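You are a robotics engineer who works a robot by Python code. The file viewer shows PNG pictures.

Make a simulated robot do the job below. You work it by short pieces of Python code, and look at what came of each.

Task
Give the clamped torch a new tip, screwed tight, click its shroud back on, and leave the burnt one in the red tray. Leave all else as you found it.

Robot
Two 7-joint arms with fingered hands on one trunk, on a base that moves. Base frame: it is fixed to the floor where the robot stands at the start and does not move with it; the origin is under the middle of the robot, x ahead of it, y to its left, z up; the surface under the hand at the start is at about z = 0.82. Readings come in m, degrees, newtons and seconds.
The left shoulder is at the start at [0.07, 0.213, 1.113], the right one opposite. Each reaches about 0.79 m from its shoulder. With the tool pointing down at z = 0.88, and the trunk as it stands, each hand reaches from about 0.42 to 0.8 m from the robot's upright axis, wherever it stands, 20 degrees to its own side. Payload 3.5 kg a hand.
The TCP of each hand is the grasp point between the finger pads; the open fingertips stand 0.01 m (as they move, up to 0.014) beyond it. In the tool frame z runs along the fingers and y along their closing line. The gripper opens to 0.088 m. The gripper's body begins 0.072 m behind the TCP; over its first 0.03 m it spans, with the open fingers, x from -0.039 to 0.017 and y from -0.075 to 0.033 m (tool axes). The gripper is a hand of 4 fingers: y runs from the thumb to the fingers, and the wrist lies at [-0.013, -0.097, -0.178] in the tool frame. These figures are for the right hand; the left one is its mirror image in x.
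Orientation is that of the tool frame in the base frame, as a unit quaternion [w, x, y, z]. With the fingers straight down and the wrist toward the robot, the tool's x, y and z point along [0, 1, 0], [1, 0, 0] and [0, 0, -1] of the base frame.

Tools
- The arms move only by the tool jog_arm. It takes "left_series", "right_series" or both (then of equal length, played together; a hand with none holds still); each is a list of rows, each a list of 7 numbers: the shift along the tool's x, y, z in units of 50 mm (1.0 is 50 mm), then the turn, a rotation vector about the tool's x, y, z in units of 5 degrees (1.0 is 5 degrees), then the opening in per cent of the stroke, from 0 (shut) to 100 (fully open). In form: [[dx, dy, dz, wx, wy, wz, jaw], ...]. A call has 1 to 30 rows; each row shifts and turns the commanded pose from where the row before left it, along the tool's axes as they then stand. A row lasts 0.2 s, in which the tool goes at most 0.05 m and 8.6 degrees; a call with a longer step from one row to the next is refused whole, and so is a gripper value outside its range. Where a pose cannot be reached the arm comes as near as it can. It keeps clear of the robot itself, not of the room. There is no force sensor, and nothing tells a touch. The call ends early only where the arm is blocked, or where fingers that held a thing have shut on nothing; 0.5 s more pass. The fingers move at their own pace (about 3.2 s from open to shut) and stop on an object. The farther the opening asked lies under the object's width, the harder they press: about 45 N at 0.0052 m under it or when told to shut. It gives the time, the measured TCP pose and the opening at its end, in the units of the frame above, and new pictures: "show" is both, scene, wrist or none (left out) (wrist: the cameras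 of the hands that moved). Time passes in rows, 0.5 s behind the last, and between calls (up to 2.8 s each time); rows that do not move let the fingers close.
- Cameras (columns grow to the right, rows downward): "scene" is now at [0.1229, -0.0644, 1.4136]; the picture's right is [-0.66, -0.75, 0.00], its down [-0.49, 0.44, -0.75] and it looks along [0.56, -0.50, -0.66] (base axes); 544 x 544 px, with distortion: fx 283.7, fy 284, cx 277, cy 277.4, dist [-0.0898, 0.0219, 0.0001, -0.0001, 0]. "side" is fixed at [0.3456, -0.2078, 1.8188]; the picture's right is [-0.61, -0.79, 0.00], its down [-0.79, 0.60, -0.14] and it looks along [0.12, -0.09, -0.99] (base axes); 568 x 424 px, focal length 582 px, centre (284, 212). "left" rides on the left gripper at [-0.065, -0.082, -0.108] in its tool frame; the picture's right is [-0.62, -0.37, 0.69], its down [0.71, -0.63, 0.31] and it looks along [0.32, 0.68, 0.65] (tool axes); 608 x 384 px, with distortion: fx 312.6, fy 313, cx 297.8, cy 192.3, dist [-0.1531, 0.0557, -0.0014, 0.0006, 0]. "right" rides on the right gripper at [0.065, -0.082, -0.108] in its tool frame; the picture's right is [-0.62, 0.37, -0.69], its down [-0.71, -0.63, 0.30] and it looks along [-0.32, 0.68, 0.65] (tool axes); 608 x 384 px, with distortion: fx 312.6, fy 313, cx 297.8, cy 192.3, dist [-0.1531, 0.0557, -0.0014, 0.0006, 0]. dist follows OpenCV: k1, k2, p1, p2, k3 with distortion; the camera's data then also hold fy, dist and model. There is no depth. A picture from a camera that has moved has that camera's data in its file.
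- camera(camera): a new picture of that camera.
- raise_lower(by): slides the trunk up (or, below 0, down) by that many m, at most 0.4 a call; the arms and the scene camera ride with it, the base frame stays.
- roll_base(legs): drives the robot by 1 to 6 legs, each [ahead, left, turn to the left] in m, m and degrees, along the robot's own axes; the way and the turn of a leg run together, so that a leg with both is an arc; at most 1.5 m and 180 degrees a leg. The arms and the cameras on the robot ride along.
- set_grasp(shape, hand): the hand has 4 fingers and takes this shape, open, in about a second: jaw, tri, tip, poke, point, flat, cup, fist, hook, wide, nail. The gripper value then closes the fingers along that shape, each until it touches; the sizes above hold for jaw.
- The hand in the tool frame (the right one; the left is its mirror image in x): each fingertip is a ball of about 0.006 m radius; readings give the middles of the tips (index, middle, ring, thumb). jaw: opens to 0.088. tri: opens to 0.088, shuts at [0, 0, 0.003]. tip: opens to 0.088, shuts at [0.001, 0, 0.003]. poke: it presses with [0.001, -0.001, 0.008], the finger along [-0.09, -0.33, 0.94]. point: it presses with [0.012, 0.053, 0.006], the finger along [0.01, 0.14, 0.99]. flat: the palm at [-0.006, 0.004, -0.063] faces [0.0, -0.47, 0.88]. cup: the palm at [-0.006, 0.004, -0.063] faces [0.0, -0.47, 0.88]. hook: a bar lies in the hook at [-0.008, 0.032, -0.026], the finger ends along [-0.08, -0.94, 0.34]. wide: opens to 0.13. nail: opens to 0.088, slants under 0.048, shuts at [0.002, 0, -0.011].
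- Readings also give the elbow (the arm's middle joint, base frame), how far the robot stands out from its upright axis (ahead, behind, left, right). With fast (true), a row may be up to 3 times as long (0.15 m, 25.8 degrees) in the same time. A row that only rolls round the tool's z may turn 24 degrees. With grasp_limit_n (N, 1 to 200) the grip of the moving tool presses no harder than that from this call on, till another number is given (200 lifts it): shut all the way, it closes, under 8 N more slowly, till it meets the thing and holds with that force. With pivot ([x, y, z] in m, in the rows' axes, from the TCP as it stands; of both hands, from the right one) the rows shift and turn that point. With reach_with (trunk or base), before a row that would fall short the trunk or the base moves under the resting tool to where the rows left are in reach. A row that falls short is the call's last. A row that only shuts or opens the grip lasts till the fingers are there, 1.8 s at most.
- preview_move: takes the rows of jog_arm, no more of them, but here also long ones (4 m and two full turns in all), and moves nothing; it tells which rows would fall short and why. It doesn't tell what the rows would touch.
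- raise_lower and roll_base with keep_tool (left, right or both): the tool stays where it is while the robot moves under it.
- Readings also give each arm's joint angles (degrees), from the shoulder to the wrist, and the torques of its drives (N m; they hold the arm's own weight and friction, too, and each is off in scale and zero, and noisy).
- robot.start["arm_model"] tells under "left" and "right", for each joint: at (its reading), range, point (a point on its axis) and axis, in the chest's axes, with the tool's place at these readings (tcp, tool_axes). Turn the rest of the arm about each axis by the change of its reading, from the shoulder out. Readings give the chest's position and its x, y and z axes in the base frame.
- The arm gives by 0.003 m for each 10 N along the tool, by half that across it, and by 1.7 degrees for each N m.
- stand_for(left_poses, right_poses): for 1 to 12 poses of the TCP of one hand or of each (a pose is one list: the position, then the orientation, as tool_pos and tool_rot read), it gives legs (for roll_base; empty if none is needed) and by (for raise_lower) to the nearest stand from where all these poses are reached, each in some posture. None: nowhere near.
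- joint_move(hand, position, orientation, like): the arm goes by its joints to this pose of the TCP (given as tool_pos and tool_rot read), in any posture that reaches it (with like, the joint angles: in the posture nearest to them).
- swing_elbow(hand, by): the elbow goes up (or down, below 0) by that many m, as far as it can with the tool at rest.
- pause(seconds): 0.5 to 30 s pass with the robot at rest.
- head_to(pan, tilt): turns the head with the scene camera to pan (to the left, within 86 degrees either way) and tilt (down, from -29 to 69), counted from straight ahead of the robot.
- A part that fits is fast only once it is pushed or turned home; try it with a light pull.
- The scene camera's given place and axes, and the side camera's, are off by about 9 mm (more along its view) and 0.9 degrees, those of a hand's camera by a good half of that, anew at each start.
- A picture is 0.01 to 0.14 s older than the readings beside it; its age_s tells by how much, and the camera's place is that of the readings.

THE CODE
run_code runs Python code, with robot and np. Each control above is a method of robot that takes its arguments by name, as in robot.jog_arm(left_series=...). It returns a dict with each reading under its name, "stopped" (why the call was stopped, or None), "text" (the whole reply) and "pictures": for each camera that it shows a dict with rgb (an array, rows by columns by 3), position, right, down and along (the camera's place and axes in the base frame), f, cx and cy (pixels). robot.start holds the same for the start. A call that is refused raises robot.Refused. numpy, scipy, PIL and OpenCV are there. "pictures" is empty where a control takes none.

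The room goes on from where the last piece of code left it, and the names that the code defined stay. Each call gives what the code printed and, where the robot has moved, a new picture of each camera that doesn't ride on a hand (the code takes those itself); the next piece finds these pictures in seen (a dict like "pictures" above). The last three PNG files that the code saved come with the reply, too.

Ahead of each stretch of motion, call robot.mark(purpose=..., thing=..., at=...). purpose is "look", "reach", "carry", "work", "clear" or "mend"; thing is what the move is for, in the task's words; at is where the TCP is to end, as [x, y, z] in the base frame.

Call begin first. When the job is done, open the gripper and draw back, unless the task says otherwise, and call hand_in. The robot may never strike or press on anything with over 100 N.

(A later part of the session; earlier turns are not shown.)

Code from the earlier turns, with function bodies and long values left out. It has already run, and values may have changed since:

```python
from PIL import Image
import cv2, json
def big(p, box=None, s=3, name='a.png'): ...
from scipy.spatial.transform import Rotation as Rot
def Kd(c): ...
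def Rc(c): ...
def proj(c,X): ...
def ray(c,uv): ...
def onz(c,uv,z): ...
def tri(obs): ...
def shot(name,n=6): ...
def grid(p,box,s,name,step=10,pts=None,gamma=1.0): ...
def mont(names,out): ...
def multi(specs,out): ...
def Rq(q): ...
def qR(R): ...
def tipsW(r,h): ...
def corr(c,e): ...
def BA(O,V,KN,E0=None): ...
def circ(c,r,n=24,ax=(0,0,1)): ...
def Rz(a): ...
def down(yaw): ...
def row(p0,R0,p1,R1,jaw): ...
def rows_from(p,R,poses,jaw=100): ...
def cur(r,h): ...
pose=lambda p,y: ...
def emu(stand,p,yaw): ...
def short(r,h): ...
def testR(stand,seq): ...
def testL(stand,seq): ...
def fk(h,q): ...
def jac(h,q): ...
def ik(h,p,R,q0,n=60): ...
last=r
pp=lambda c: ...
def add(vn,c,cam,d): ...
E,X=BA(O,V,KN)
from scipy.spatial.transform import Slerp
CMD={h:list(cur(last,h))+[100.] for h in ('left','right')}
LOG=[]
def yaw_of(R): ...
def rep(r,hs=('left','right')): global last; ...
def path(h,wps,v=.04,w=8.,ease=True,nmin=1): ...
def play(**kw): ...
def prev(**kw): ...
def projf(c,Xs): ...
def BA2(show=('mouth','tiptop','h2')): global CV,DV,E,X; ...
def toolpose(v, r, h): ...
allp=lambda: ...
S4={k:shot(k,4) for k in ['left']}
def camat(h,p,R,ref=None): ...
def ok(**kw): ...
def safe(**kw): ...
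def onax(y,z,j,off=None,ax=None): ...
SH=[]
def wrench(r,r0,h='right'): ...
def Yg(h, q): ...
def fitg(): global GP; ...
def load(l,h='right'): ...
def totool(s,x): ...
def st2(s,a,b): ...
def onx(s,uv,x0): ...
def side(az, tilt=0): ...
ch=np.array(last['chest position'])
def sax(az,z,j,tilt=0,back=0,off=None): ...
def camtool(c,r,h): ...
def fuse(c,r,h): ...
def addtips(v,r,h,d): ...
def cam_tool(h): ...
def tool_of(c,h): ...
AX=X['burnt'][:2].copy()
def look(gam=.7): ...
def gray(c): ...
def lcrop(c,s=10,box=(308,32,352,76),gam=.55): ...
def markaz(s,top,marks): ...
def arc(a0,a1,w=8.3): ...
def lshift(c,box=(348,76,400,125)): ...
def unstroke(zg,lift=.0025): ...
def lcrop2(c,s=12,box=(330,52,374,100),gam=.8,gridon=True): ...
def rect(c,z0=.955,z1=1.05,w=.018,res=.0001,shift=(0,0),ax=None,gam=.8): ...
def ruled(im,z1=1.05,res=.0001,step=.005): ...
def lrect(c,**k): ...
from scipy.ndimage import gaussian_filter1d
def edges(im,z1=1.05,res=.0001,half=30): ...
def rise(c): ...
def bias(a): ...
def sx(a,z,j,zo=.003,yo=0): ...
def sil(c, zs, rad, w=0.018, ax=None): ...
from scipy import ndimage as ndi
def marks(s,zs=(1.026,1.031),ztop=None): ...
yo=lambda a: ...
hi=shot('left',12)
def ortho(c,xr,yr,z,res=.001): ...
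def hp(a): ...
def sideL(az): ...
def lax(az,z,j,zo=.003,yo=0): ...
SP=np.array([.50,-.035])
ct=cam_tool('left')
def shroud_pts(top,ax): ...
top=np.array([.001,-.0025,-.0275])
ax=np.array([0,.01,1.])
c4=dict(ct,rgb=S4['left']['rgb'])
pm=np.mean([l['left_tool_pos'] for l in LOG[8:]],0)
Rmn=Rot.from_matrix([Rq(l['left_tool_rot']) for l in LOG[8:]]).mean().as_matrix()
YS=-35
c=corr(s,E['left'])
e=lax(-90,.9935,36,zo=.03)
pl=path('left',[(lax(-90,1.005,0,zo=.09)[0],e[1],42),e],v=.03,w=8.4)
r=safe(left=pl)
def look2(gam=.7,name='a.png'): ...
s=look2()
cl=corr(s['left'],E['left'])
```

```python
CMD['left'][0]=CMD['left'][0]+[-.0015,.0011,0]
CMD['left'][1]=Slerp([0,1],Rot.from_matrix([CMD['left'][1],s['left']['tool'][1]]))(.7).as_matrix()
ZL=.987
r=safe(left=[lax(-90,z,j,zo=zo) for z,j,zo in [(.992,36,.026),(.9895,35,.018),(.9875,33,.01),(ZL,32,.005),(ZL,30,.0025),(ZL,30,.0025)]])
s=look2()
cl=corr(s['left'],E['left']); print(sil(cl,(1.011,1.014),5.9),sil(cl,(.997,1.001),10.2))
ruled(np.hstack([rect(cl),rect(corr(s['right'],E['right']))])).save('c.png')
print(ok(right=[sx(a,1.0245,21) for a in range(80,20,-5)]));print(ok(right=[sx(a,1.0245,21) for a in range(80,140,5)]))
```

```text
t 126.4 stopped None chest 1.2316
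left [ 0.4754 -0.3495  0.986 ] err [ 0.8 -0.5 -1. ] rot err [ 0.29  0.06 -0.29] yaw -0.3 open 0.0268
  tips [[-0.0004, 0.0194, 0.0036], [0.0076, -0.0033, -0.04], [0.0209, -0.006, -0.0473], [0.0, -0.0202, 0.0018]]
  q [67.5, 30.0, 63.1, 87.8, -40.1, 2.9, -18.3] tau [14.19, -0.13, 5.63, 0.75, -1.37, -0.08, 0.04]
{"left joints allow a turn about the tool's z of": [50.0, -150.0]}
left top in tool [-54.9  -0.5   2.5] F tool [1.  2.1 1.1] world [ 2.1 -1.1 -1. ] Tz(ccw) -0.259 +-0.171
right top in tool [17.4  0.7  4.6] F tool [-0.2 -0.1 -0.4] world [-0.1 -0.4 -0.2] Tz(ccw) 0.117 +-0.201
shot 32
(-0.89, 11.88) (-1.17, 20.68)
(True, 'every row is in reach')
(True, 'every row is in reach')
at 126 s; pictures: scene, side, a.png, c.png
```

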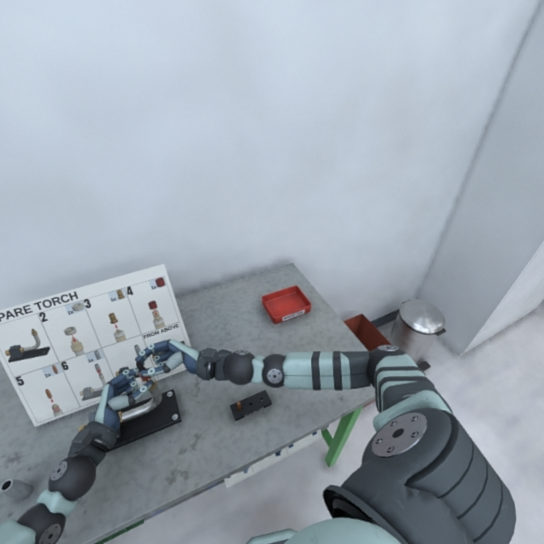

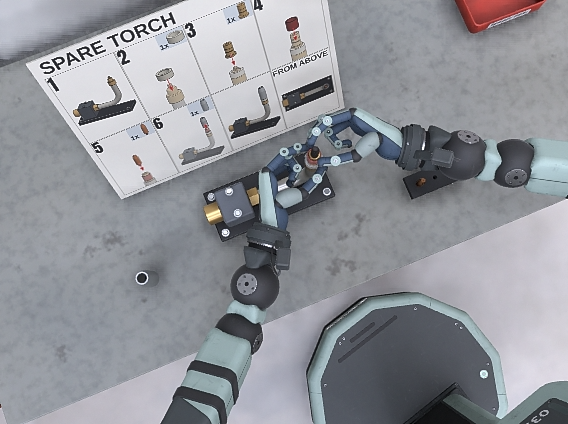

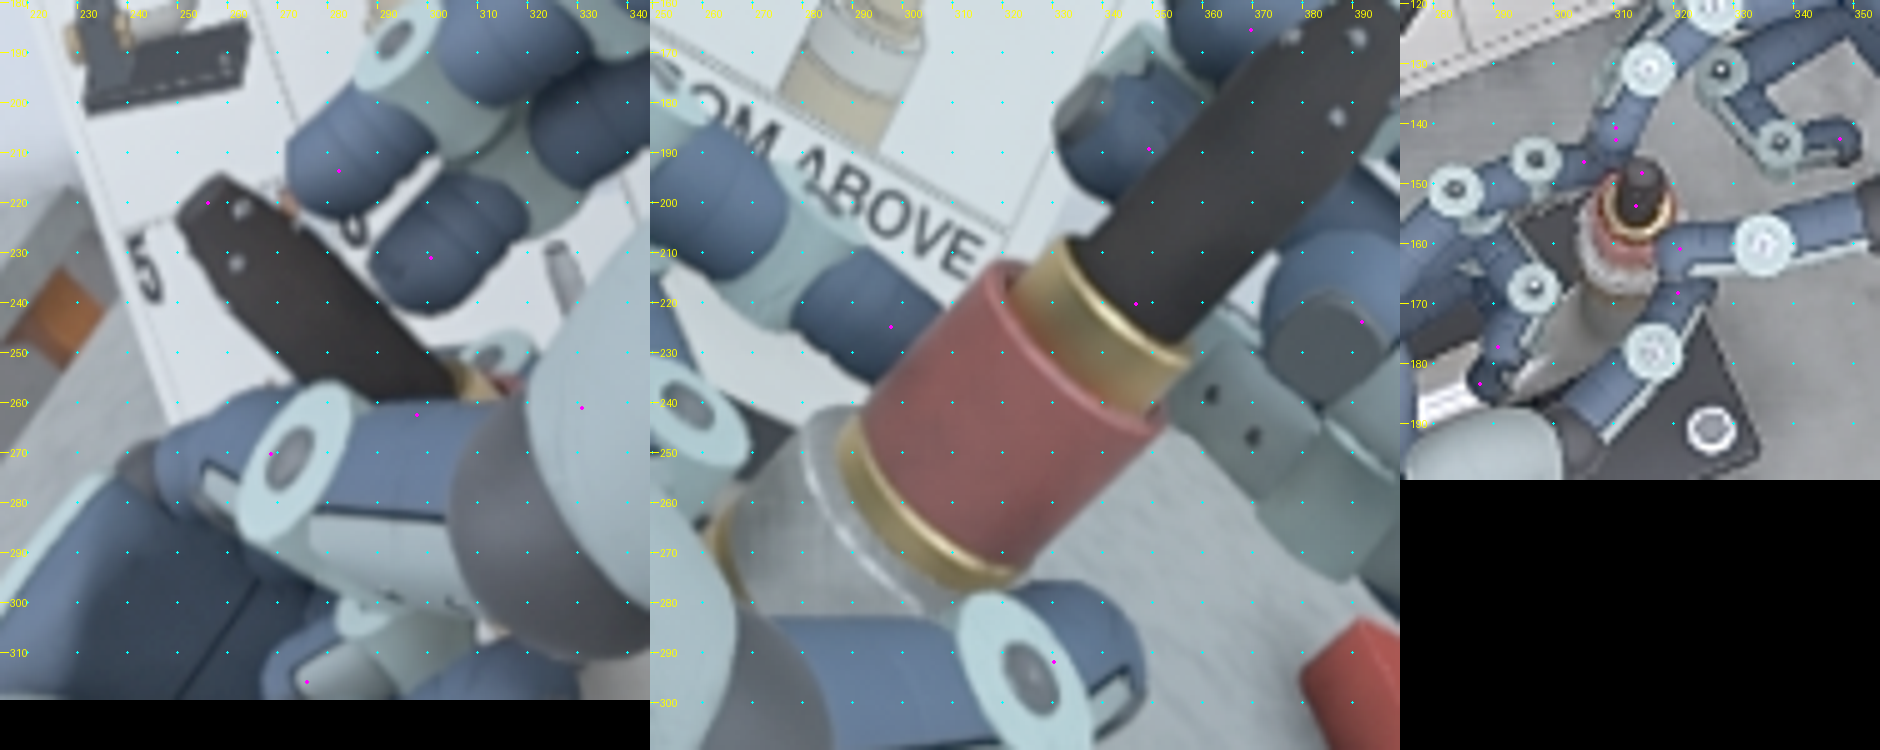

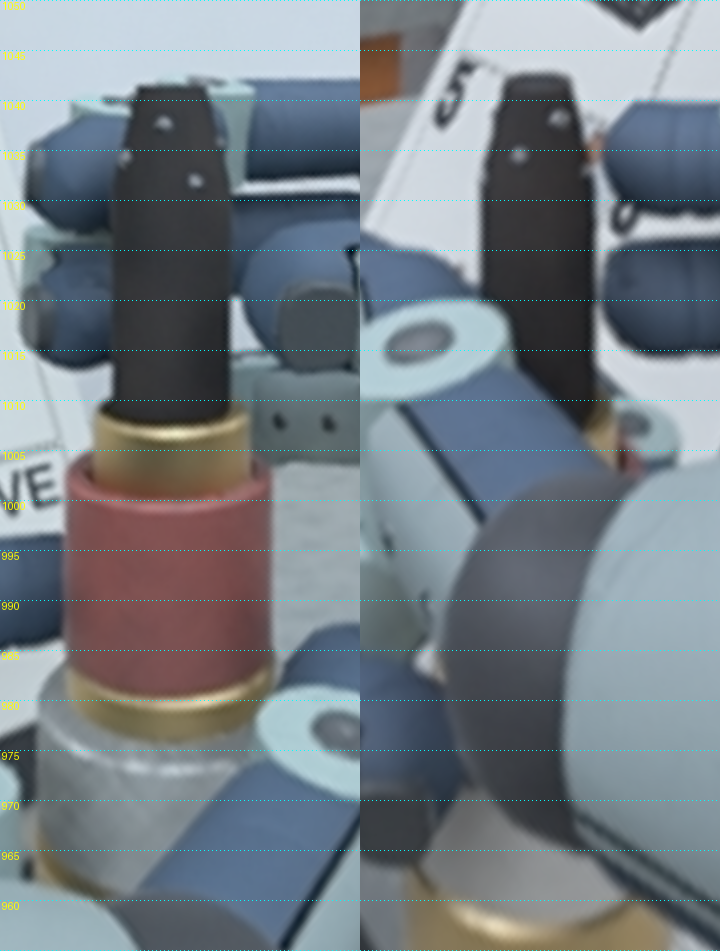

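```python
robot.mark(purpose="work",thing="burnt tip (unscrew it while the holder is held)",at=[float(v) for v in sax(110,1.024,0)[0]])
r=safe(left=[lax(-90,ZL+.0005,0,zo=.0025)],grasp_limit_n=28)
zg=1.0239
r=safe(right=[sx(80,zg,19,.0018,-.0005),sx(80,zg,18,.0018,-.0005),sx(80,zg,0,.0018,-.0005)],grasp_limit_n=45)
s0=look2(name='b.png')
r=safe(right=[sx(a,zg,0,.0018,-.0005) for a in (83,88,94,100,105)])
s=look2()
def lmarks(s):
    s2={'right':dict(s['left']),'r':s['r']}; e=E['right']; E['right']=E['left']
    try: return marks(s2,(1.0105,1.013))
    finally: E['right']=e
print(lmarks(SH[32]),lmarks(s0),lmarks(s),sep='\n')
ruled(np.hstack([rect(corr(x['left'],E['left'])) for x in (SH[32],s0,s)])).save('c.png')
```

```text
t 127.9 stopped None chest 1.2316
left [ 0.4755 -0.3511  0.9877] err [ 0.9 -2.1  0.2] rot err [ 0.29 -0.06 -0.29] yaw -0.3 open 0.013
  tips [[0.0004, 0.0123, 0.003], [0.0073, -0.003, -0.0456], [0.0217, -0.0061, -0.0509], [-0.0006, -0.0138, 0.0026]]
  q [67.6, 30.0, 63.2, 87.9, -40.0, 3.0, -18.3] tau [12.74, -0.04, 4.8, 0.69, -1.01, 0.02, -0.08]
{"left joints allow a turn about the tool's z of": [50.0, -150.0]}
t 130.4 stopped None chest 1.2322
right [ 0.4748 -0.3559  1.023 ] err [-0.  -2.7 -0.9] rot err [-0.29 -0.03  0.19] yaw -9.8 open 0.0057
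  tips [[0.0062, 0.0084, 0.0029], [-0.0063, 0.009, 0.003], [-0.0206, -0.0062, -0.053], [-0.0003, -0.0074, 0.001]]
  q [30.1, 47.5, 122.8, 105.8, -7.7, 0.6, -39.8] tau [9.34, 2.62, 5.04, 3.93, -0.91, -0.7, -0.07]
{"right joints allow a turn about the tool's z of": [140.0, -210.0]}
left top in tool [-54.   -0.9   0.4] F tool [ 2.5 -0.3 -0.3] world [-0.3  0.3 -2.5] Tz(ccw) -0.165 +-0.171
right top in tool [17.7  0.   4.2] F tool [-0.1  1.4  3.9] world [ 2.1  3.6 -0.1] Tz(ccw) 0.258 +-0.201
shot 33
t 131.8 stopped None chest 1.2317
right [ 0.4762 -0.3542  1.0231] err [ 0.8 -1.7 -0.8] rot err [ 0.36 -0.07 -0.3 ] yaw 14.7 open 0.0056
  tips [[0.0072, 0.008, 0.0025], [-0.0073, 0.0083, 0.0029], [-0.0221, -0.0046, -0.0553], [-0.0001, -0.0085, 0.0006]]
  q [45.4, 44.9, 117.1, 85.7, 9.7, -32.0, -34.9] tau [11.27, 2.72, 5.55, 4.06, -0.87, -0.89, -0.04]
{"right joints allow a turn about the tool's z of": [90.0, -60.0]}
left top in tool [-54.2  -0.7   0.5] F tool [ 3.3 -0.2 -0.2] world [-0.2  0.2 -3.3] Tz(ccw) 0.074 +-0.171
right top in tool [17.9 -0.4  3.7] F tool [ 0.3 -1.5  1.8] world [-1.9  1.4  0.3] Tz(ccw) 0.154 +-0.278
shot 34
([(117, 1037.8), (150, 1032.0)], -0.9, 11.89)
([(121, 1037.5), (152, 1031.8), (163, 1026.0)], -0.39, 11.84)
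([(141, 1037.4), (87, 1034.0), (173, 1031.8)], 0.07, 11.36)
at 132 s; pictures: scene, side, b.png, a.png, c.png
```

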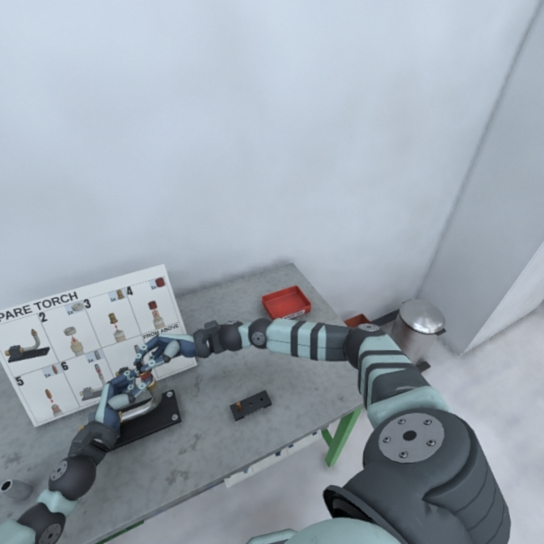

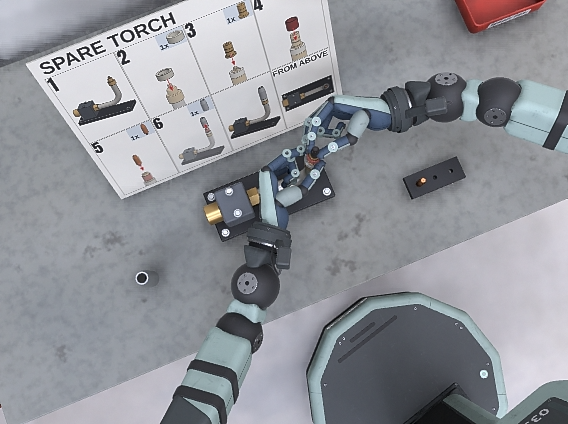

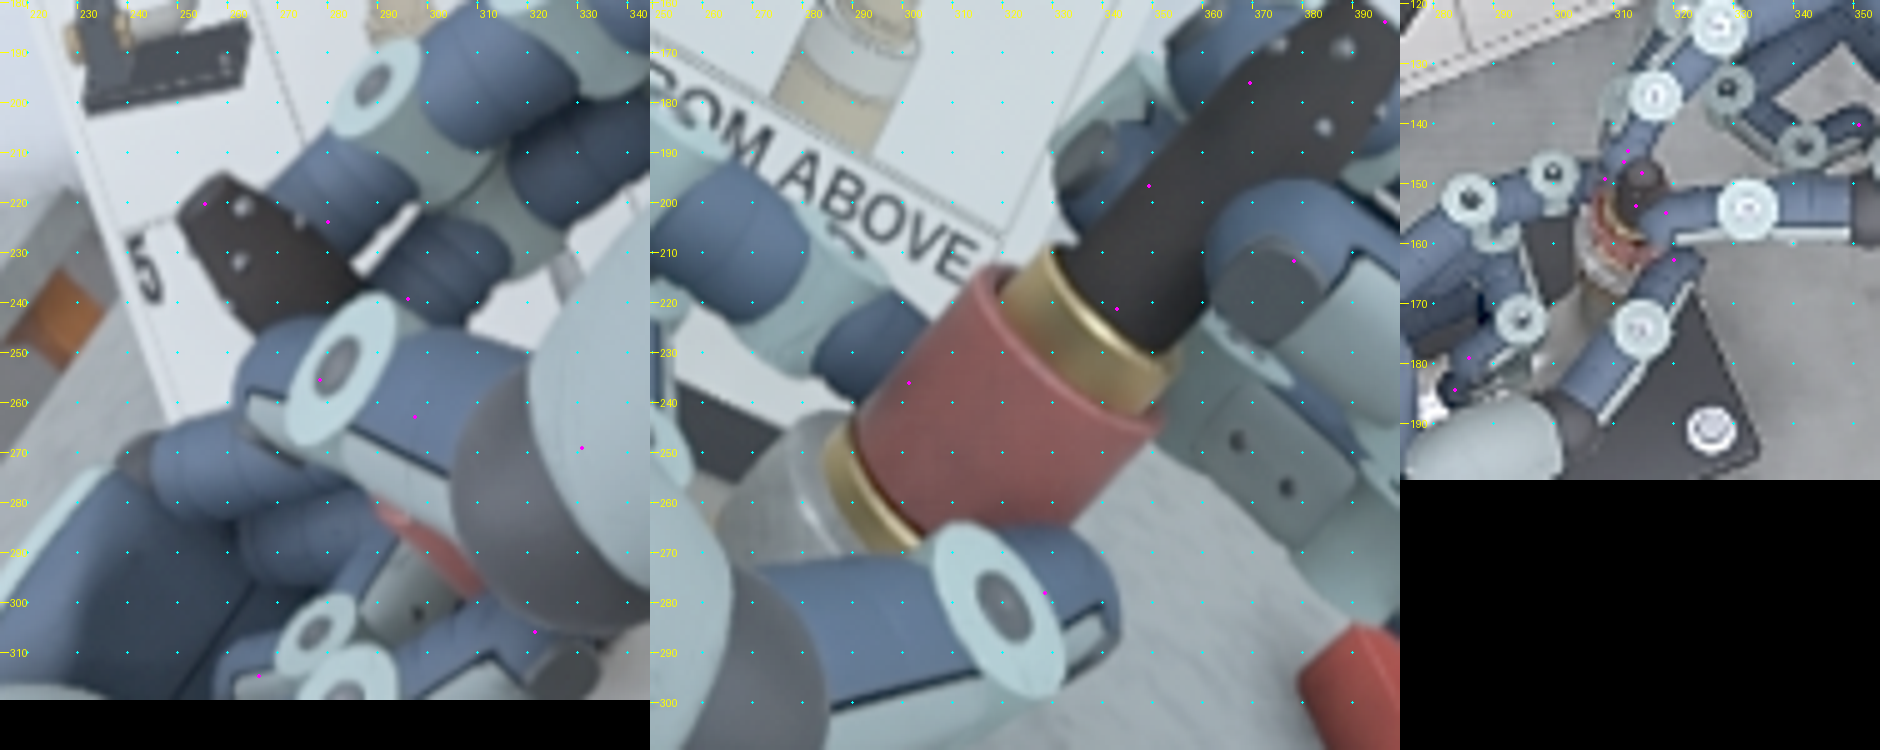

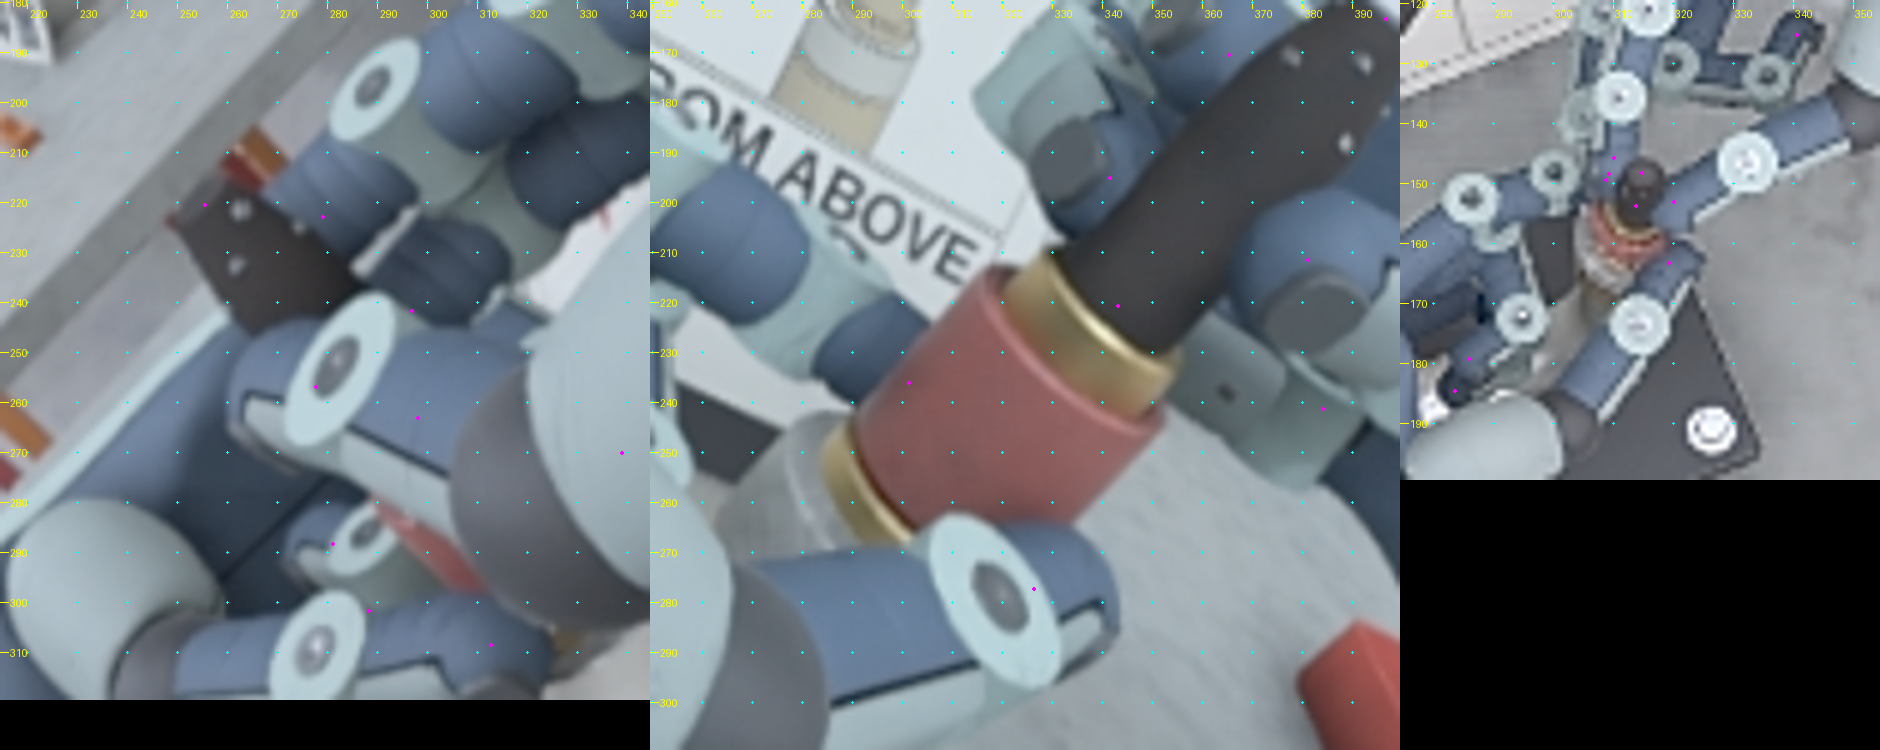

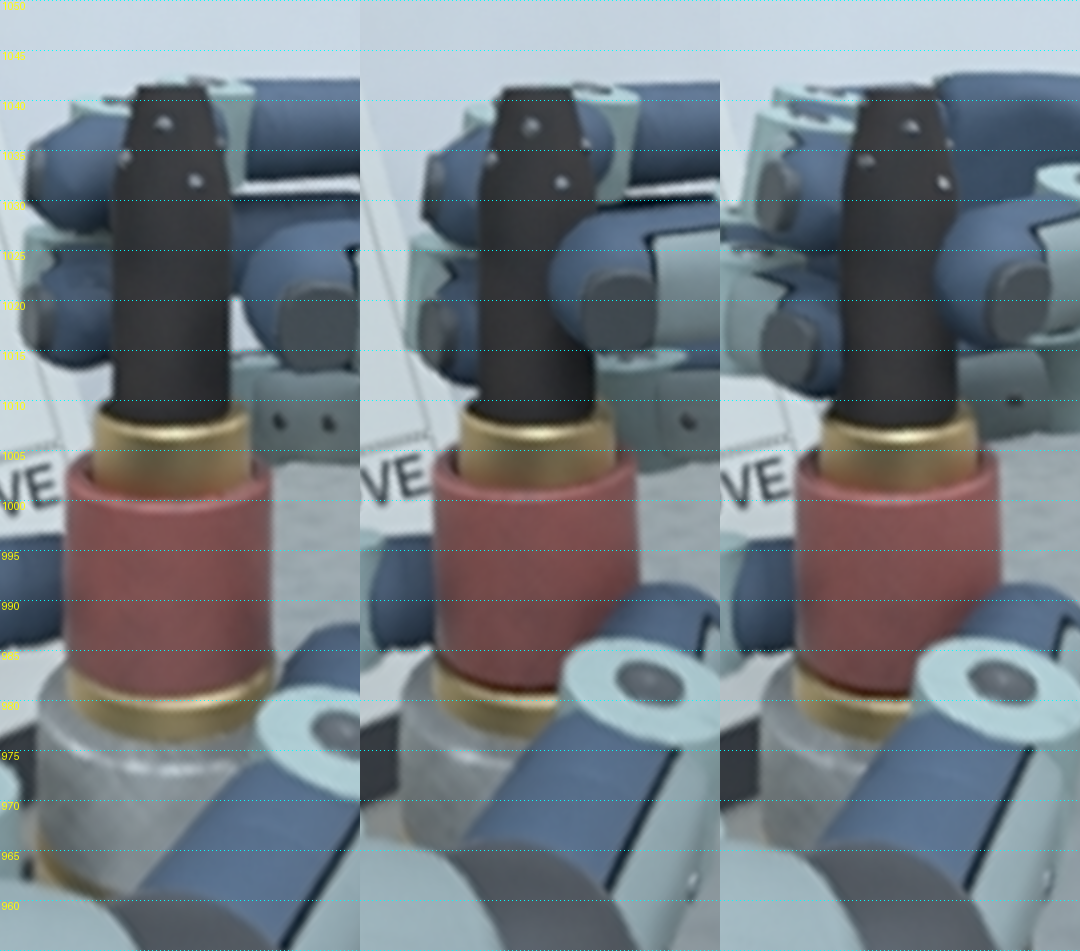

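```python
def heights(s):
    c=corr(s['left'],E['left']); u0,_=sil(c,(1.004,1.007),7.7); im=rect(c,z0=.965,z1=1.05,gam=1).astype(float); z=1050-np.arange(len(im))*.1
    def prof(a,b): return im[:,int(180+10*(u0+a)):int(180+10*(u0+b))].mean(1)
    def cen(sig,a,b,sg):
        g=gaussian_filter1d(sig,2,order=1); g=abs(g) if sg==0 else sg*g; k=(z<=a)&(z>=b); w=np.clip(g[k]-.5*g[k].max(),0,None); return float((w*z[k]).sum()/w.sum())
    p=prof(-2,2); q=prof(-6,-1)
    o=dict(top=cen(p.mean(1),1046,1040,-1),hold=cen(p[:,0],1010,1005.5,1),flange=cen(q[:,0]-q[:,2],979.5,974,-1),rim=cen(prof(-9,-5).mean(1),977.5,972,-1))
    return {k:round(v,2) for k,v in o.items()},'tip-holder %.2f holder-ring %.2f'%(o['top']-o['hold'],o['hold']-o['rim'])
r=safe(right=[sx(a,zg+.0003,0,.0025,-.0005) for a in arc(105,135)],grasp_limit_n=18)
s1=look2()
safe(right=[sx(135,zg+.0003,21,.0025)]+[sx(a,zg+.0008,21,.0022,yo(a)) for a in arc(135,42)]+[sx(42,zg+.0008,20,.0022,yo(42)),sx(42,zg+.0008,0,.0022,yo(42))],grasp_limit_n=15)
s2=look2(name='b.png')
safe(right=[sx(a,zg+.0008+.0005*(a-42)/93,0,.0025,yo(a)) for a in arc(42,135)])
s=look2()
for x in (SH[32],SH[33],SH[34],s1,s2,s): print(heights(x),lmarks(x))
ruled(np.hstack([rect(corr(x['left'],E['left'])) for x in (SH[33],s1,s2,s)])).save('c.png')
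```

```text
t 133.2 stopped None chest 1.2319
right [ 0.4769 -0.3521  1.0231] err [ 1.  -0.1 -1.1] rot err [-0.   -0.   -0.23] yaw 44.8 open 0.0072
  tips [[0.0072, 0.008, 0.0025], [-0.008, 0.0085, 0.0033], [-0.0205, -0.0034, -0.0546], [0.0, -0.0105, 0.0027]]
  q [69.4, 24.9, 91.3, 42.7, 20.9, -79.0, -40.5] tau [14.68, 0.16, 3.91, 1.26, -0.59, -1.41, -0.11]
{"right joints allow a turn about the tool's z of": [80.0, -10.0]}
left top in tool [-54.7   0.2   1.6] F tool [ 3.4  0.5 -0.9] world [ 0.5  0.9 -3.4] Tz(ccw) 0.131 +-0.171
right top in tool [17.6 -1.2  2.9] F tool [-0.1 -2.9  0.9] world [-2.7 -1.4 -0.2] Tz(ccw) 0.677 +-0.390
shot 35
t 138.9 stopped None chest 1.2325
right [ 0.472  -0.3532  1.0253] err [-0.7 -1.1  0.6] rot err [ 0.06  0.28 -0.08] yaw -48.1 open 0.0067
  tips [[0.0083, 0.0094, 0.0036], [-0.0076, 0.01, 0.0037], [-0.021, -0.0065, -0.05], [0.0004, -0.0092, 0.0013]]
  q [14.7, 22.3, 122.1, 113.7, -53.9, 26.8, -85.3] tau [6.32, -1.0, 1.99, 5.52, 0.25, -1.05, -0.06]
{"right joints allow a turn about the tool's z of": [40.0, -160.0]}
left top in tool [-52.2   0.6   1.2] F tool [ 4.   0.9 -0. ] world [ 0.9 -0.  -4. ] Tz(ccw) 0.048 +-0.170
right top in tool [15.9 -0.1  2.8] F tool [ 1.2 -3.5 -1.4] world [-3.4  1.6  1.2] Tz(ccw) -0.135 +-0.277
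shot 36
t 141.9 stopped None chest 1.2333
right [ 0.4763 -0.352   1.0237] err [ 0.4  0.  -1.5] rot err [ 0.14  0.12 -0.15] yaw 44.8 open 0.0069
  tips [[0.0073, 0.0074, 0.0032], [-0.0057, 0.0084, 0.0024], [-0.0216, -0.0041, -0.0549], [0.0017, -0.0115, 0.0037]]
  q [69.4, 24.3, 91.4, 41.8, 21.9, -79.4, -41.3] tau [14.47, 1.2, 4.25, 0.95, -0.65, -0.59, -0.05]
{"right joints allow a turn about the tool's z of": [80.0, -10.0]}
left top in tool [-52.2   0.    1.5] F tool [ 4.1 -0.2 -0.6] world [-0.2  0.6 -4.1] Tz(ccw) -0.006 +-0.170
right top in tool [16.5 -0.7  2.9] F tool [-0.5 -1.8  0.7] world [-1.8 -0.8 -0.5] Tz(ccw) -0.101 +-0.388
shot 37
({'top': 1041.6, 'hold': 1007.24, 'flange': 976.12, 'rim': 973.71}, 'tip-holder 34.36 holder-ring 33.53') ([(117, 1037.8), (150, 1032.0)], -0.9, 11.89)
({'top': 1041.37, 'hold': 1007.27, 'flange': 976.5, 'rim': 973.81}, 'tip-holder 34.10 holder-ring 33.46') ([(121, 1037.5), (152, 1031.8), (163, 1026.0)], -0.39, 11.84)
({'top': 1041.47, 'hold': 1006.91, 'flange': 976.01, 'rim': 973.43}, 'tip-holder 34.56 holder-ring 33.48') ([(141, 1037.4), (87, 1034.0), (173, 1031.8)], 0.07, 11.36)
({'top': 1041.64, 'hold': 1006.56, 'flange': 975.62, 'rim': 972.47}, 'tip-holder 35.08 holder-ring 34.09') ([(158, 1037.2), (104, 1033.7)], 0.81, 10.98)
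({'top': 1042.44, 'hold': 1008.04, 'flange': 977.3, 'rim': 974.11}, 'tip-holder 34.40 holder-ring 33.93') ([(163, 1038.6), (105, 1035.1), (136, 1029.0), (176, 1029.0), (115, 1028.6), (147, 1026.0)], 0.46, 11.75)
({'top': 1043.25, 'hold': 1008.34, 'flange': 977.75, 'rim': 973.96}, 'tip-holder 34.91 holder-ring 34.38') ([(92, 1037.6), (127, 1031.7)], 0.39, 11.93)
at 142 s; pictures: scene, side, b.png, a.png, c.png
```

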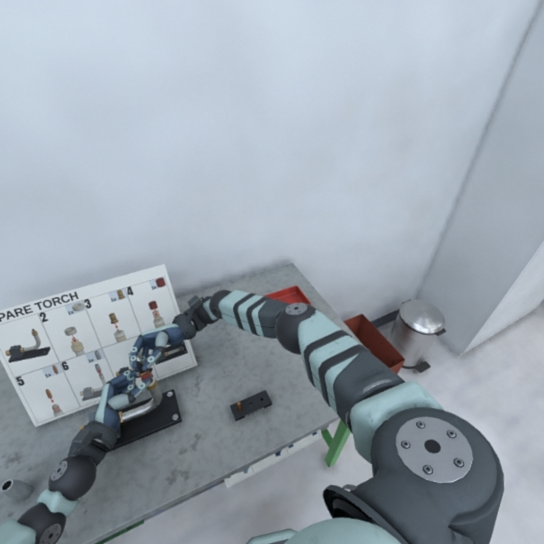

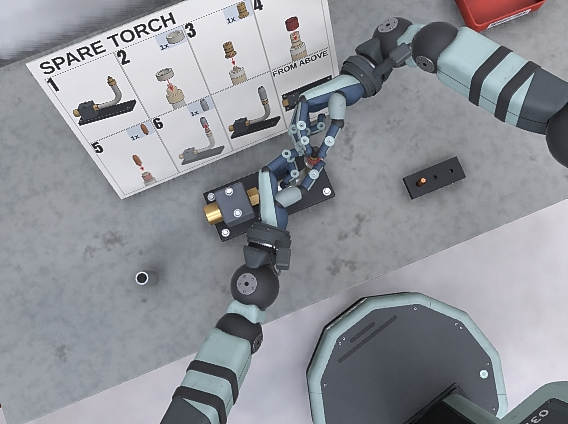

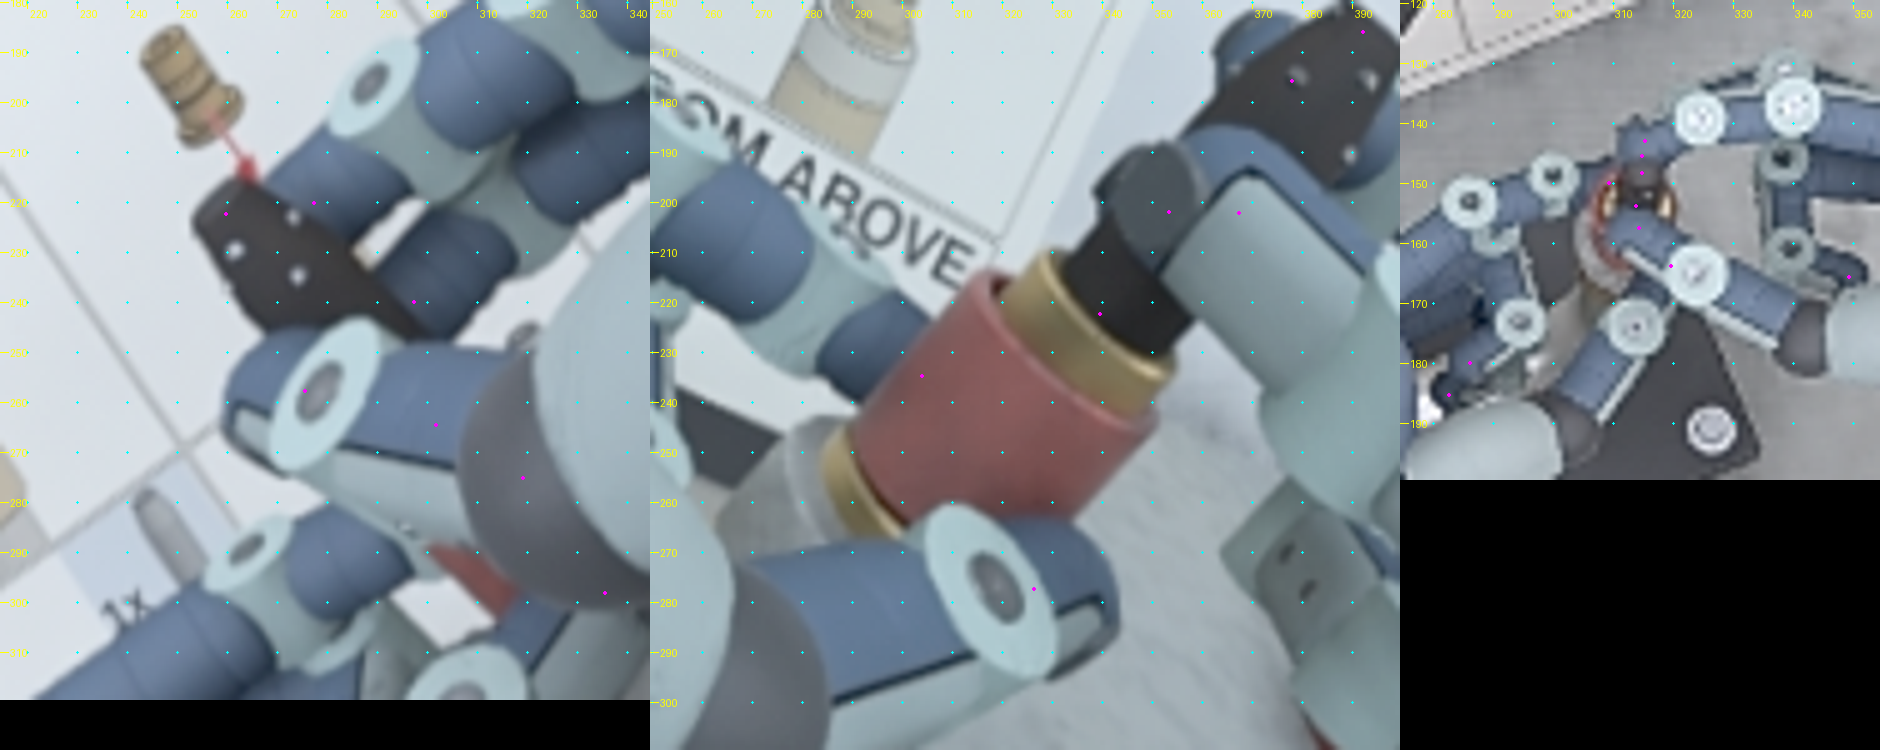

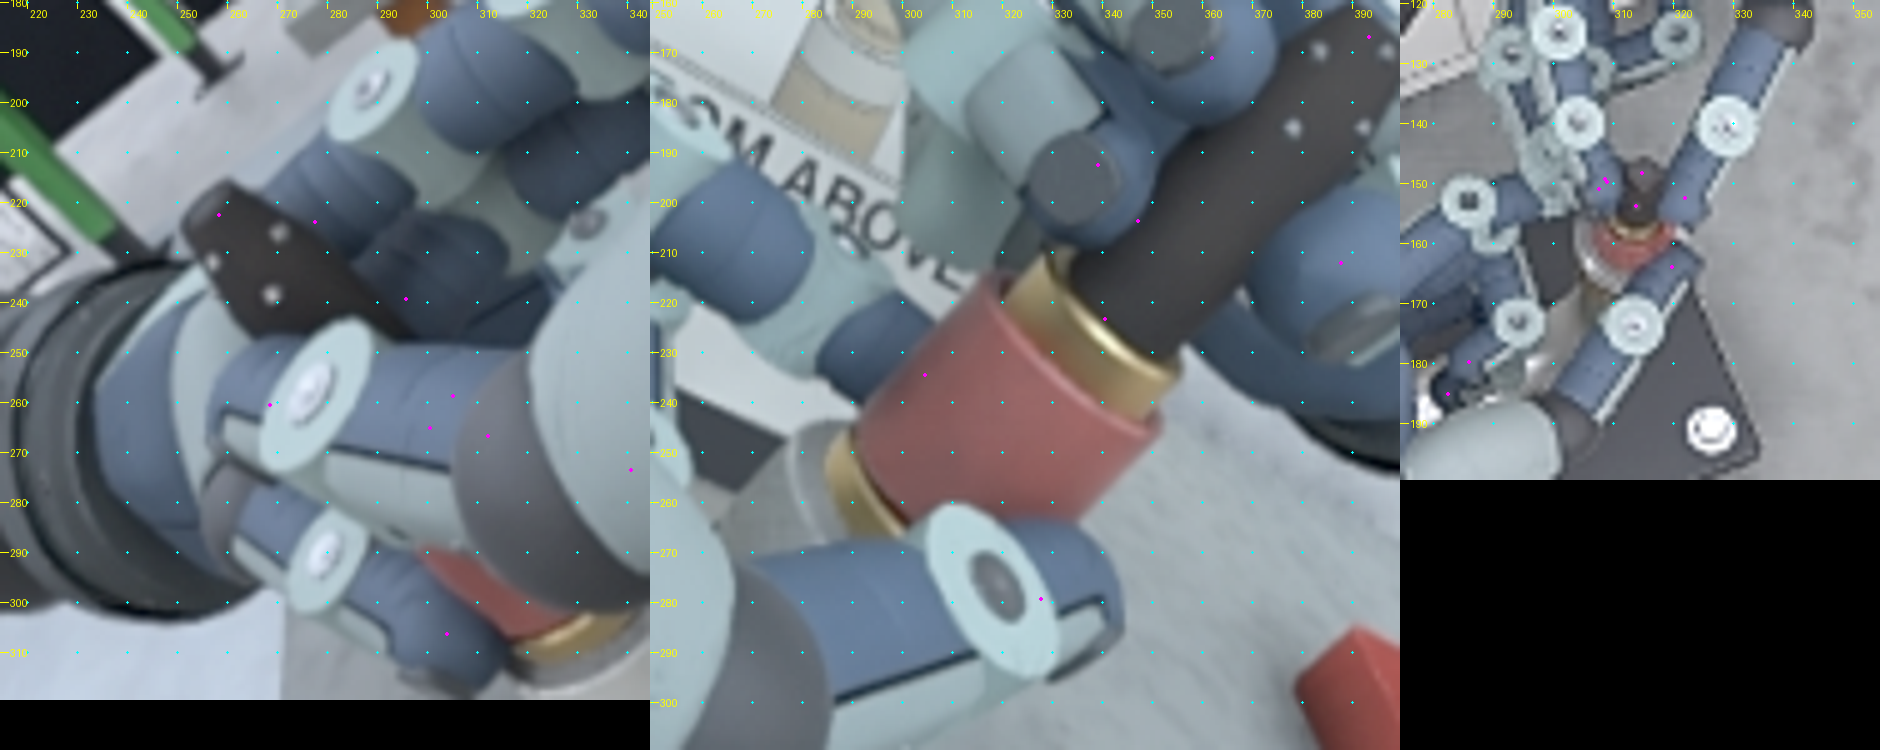

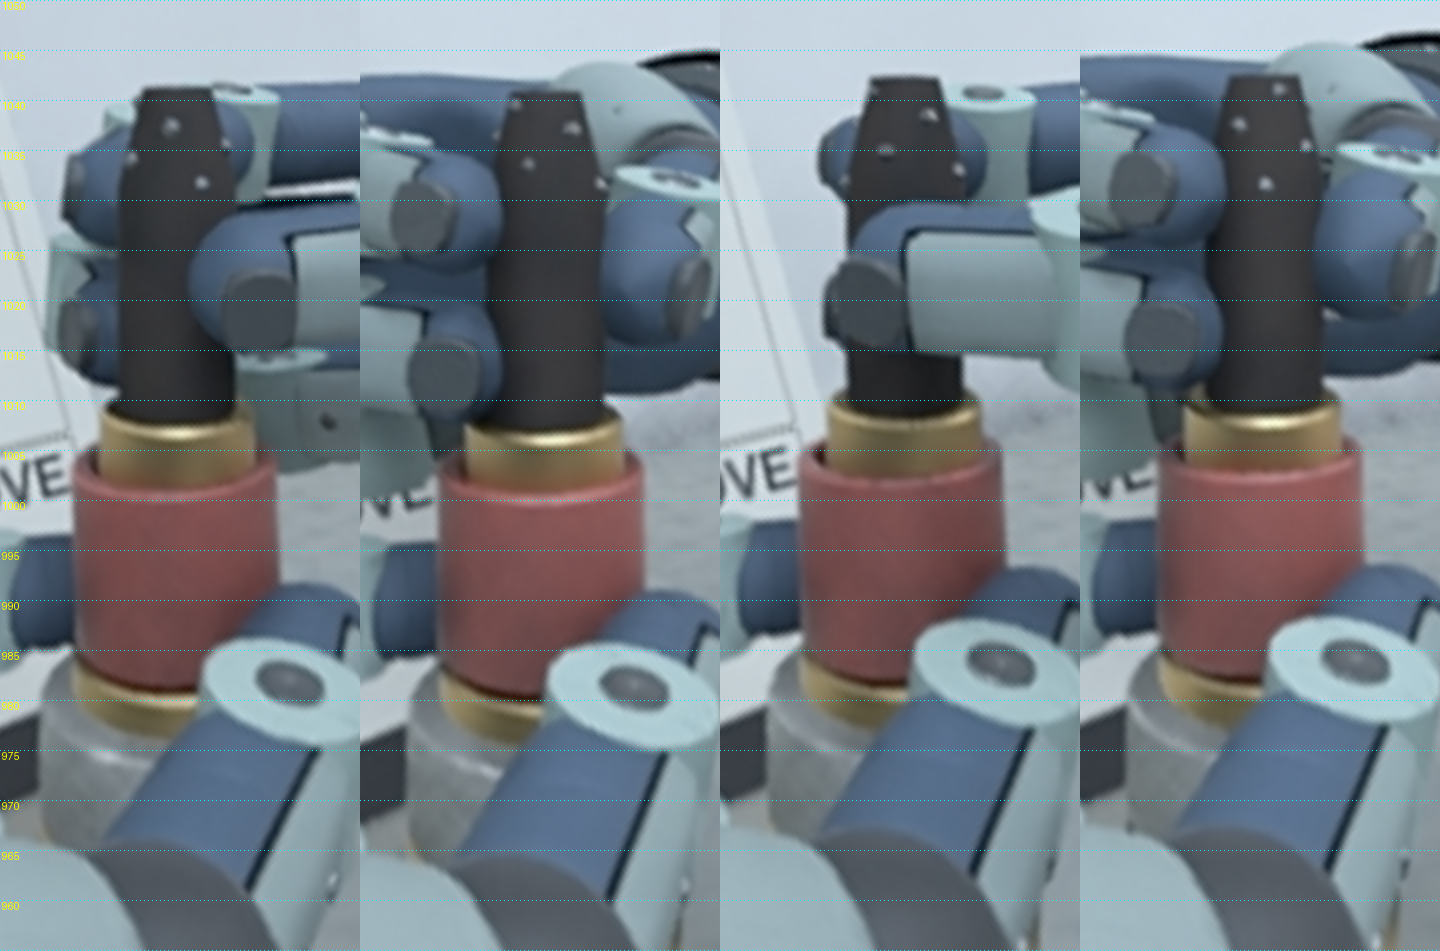

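```python
hl=fuse(shot('left',12),last,'left'); SH[37]['left']=hl
def rr(s,z0,z1,res=.00005,gam=.8):
    c=corr(s['left'],E['left']); u0,_=sil(c,(1.004,1.007),7.7); h=heights(s)[0]['hold']/1000-1.00724
    d=np.r_[AX,0]-c['position']; d[2]=0; d/=np.linalg.norm(d); u=np.cross(d,[0,0,1])
    return rect(c,z0=z0+h+res/2,z1=z1+h,w=.012,res=res,ax=AX+u[:2]*u0/1000,gam=gam)
ids=(32,33,36,37)
a=ruled(np.hstack([rr(SH[i],1.034,1.046) for i in ids]),1.046,.00005,.002); b=ruled(np.hstack([rr(SH[i],1.000,1.014,gam=.5) for i in ids]),1.014,.00005,.002); c_=ruled(np.hstack([rr(SH[i],.962,.988) for i in ids]),.988,.00005,.002)
Image.fromarray(np.vstack([np.array(x) for x in (a,b,c_)])).save('a.png')
```

```text
at 142 s; pictures: a.png
```

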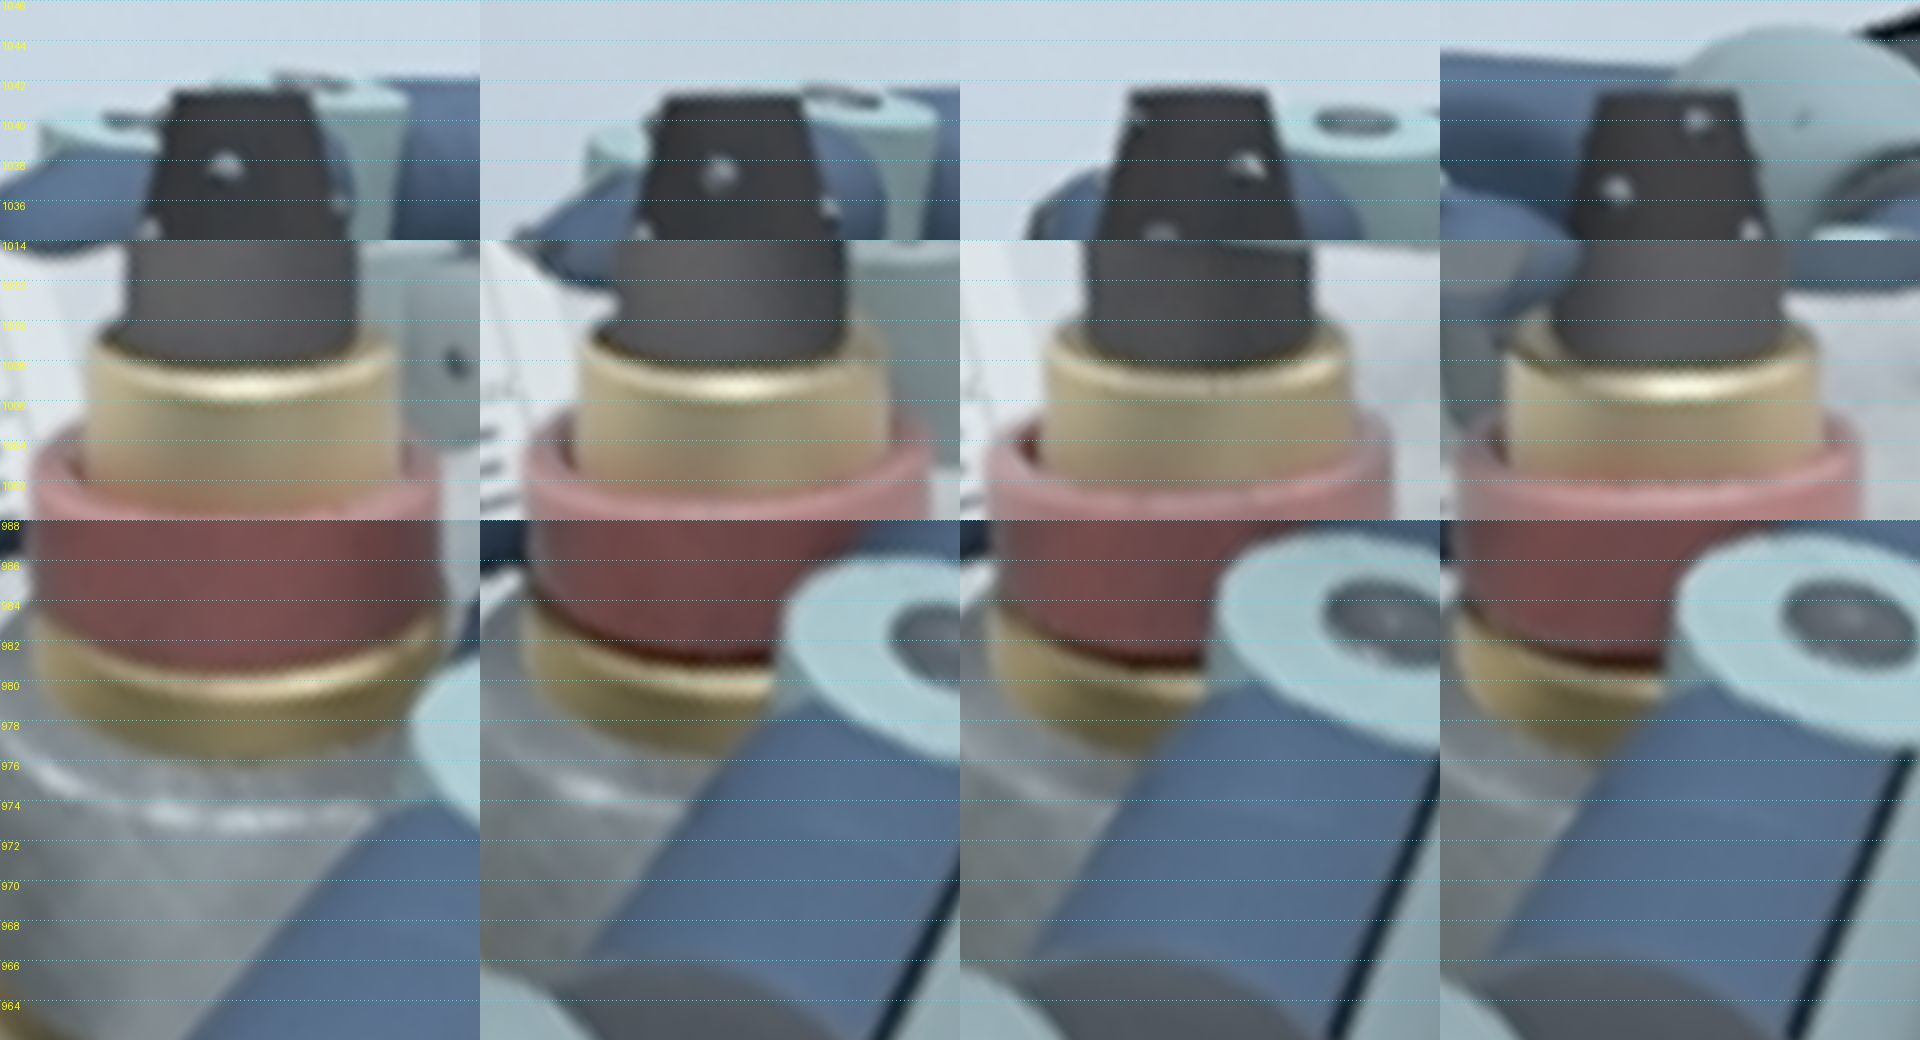

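```python
robot.mark(purpose="mend",thing="torch's tip holder (hold it by its brass collar)",at=[float(v) for v in lax(-90,1.0085,0)[0]])
rs=[sx(135,zg+.0013,0,.0025,yo(135))]*2+[sx(a,zg+.0008+.0005*(a-42)/93,0,.0025,yo(a)) for a in arc(135,45)]
r=safe(left=[lax(-90,ZL+.0005,32,zo=.0025)],right=rs)
ZR=1.0305; ZL=1.0082
rs=[sx(45,zg+.0008,22,.0025,yo(45))]*3+[sx(45,z,22,.0022,yo(45)) for z in (1.027,1.0295,ZR,ZR,ZR,ZR)]
ls=[lax(-90,.9875,32,zo=.0025)]*3+[lax(-90,z,j,zo=.0035) for z,j in [(.99,32),(.995,32),(1.001,32),(1.006,30),(ZL,27),(ZL,26)]]
r=safe(left=ls,right=rs)
s=look2(); print(heights(s),lmarks(s),marks(s,(1.034,1.036)))
ruled(np.hstack([rect(corr(s['left'],E['left'])),rect(corr(s['right'],E['right']))])).save('c.png')
```

```text
t 145.9 stopped None chest 1.2328
left [ 0.4759 -0.3496  0.9868] err [ 1.3 -0.6 -0.7] rot err [ 0.23 -0.11 -0.34] yaw -0.3 open 0.0297
  tips [[0.0006, 0.0201, 0.0033], [0.0067, -0.0031, -0.0404], [0.0208, -0.0054, -0.0475], [0.0004, -0.0209, 0.0013]]
  q [67.5, 29.9, 63.2, 87.8, -40.0, 3.0, -18.3] tau [13.32, -0.3, 5.37, 0.92, -1.46, -0.14, -0.01]
right [ 0.4714 -0.3521  1.0235] err [-1.2  0.4 -1.2] rot err [-0.05  0.33  0.15] yaw -44.8 open 0.0055
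  tips [[0.007, 0.0102, 0.0047], [-0.0084, 0.0105, 0.0043], [-0.0216, -0.0041, -0.0549], [-0.0001, -0.0089, 0.0022]]
  q [17.5, 27.0, 119.2, 114.5, -51.9, 28.2, -79.5] tau [5.51, 1.0, 2.18, 3.92, -0.01, -0.41, -0.1]
{"left joints allow a turn about the tool's z of": [50.0, -150.0], "right joints allow a turn about the tool's z of": [40.0, -170.0]}
t 149.7 stopped None chest 1.2326
left [ 0.4759 -0.3476  1.0073] err [ 1.3  0.4 -0.9] rot err [ 0.23 -0.11 -0.34] yaw -0.3 open 0.0223
  tips [[0.0002, 0.0171, 0.0033], [0.0068, -0.0033, -0.0388], [0.0217, -0.0059, -0.0455], [0.0003, -0.0176, 0.0027]]
  q [70.4, 31.6, 63.2, 91.6, -38.5, 4.8, -17.9] tau [13.71, -0.04, 5.71, 1.21, -1.44, -0.11, 0.01]
right [ 0.4726 -0.352   1.0295] err [-0.2  0.3 -1. ] rot err [-0.12  0.3   0.08] yaw -44.9 open 0.02
  tips [[0.0067, 0.0164, 0.0026], [-0.0068, 0.016, 0.0028], [-0.0212, -0.006, -0.0471], [-0.0002, -0.0159, 0.0027]]
  q [18.0, 27.1, 119.3, 115.3, -51.9, 29.1, -80.0] tau [7.29, 0.91, 3.38, 4.64, -0.17, -0.66, -0.01]
{"left joints allow a turn about the tool's z of": [60.0, -160.0], "right joints allow a turn about the tool's z of": [40.0, -170.0]}
left top in tool [-34.1  -1.3   3.8] F tool [ 0.6 -0.1  0.7] world [-0.1 -0.7 -0.6] Tz(ccw) 0.065 +-0.174
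right top in tool [11.5  0.8  2.1] F tool [-0.2  1.   0.4] world [ 1.  -0.4 -0.2] Tz(ccw) 0.312 +-0.278
shot 38
({'top': 1045.68, 'hold': 1006.12, 'flange': 975.22, 'rim': 973.0}, 'tip-holder 39.56 holder-ring 33.12') ([(82, 1039.5), (167, 1037.2), (112, 1033.3), (154, 1030.6), (134, 1030.3), (142, 1027.8), (169, 1026.0)], -1.05, 12.05) ([(162, 1036.5), (192, 1030.2)], -0.51, 10.14)
at 150 s; pictures: scene, side, a.png, c.png
```

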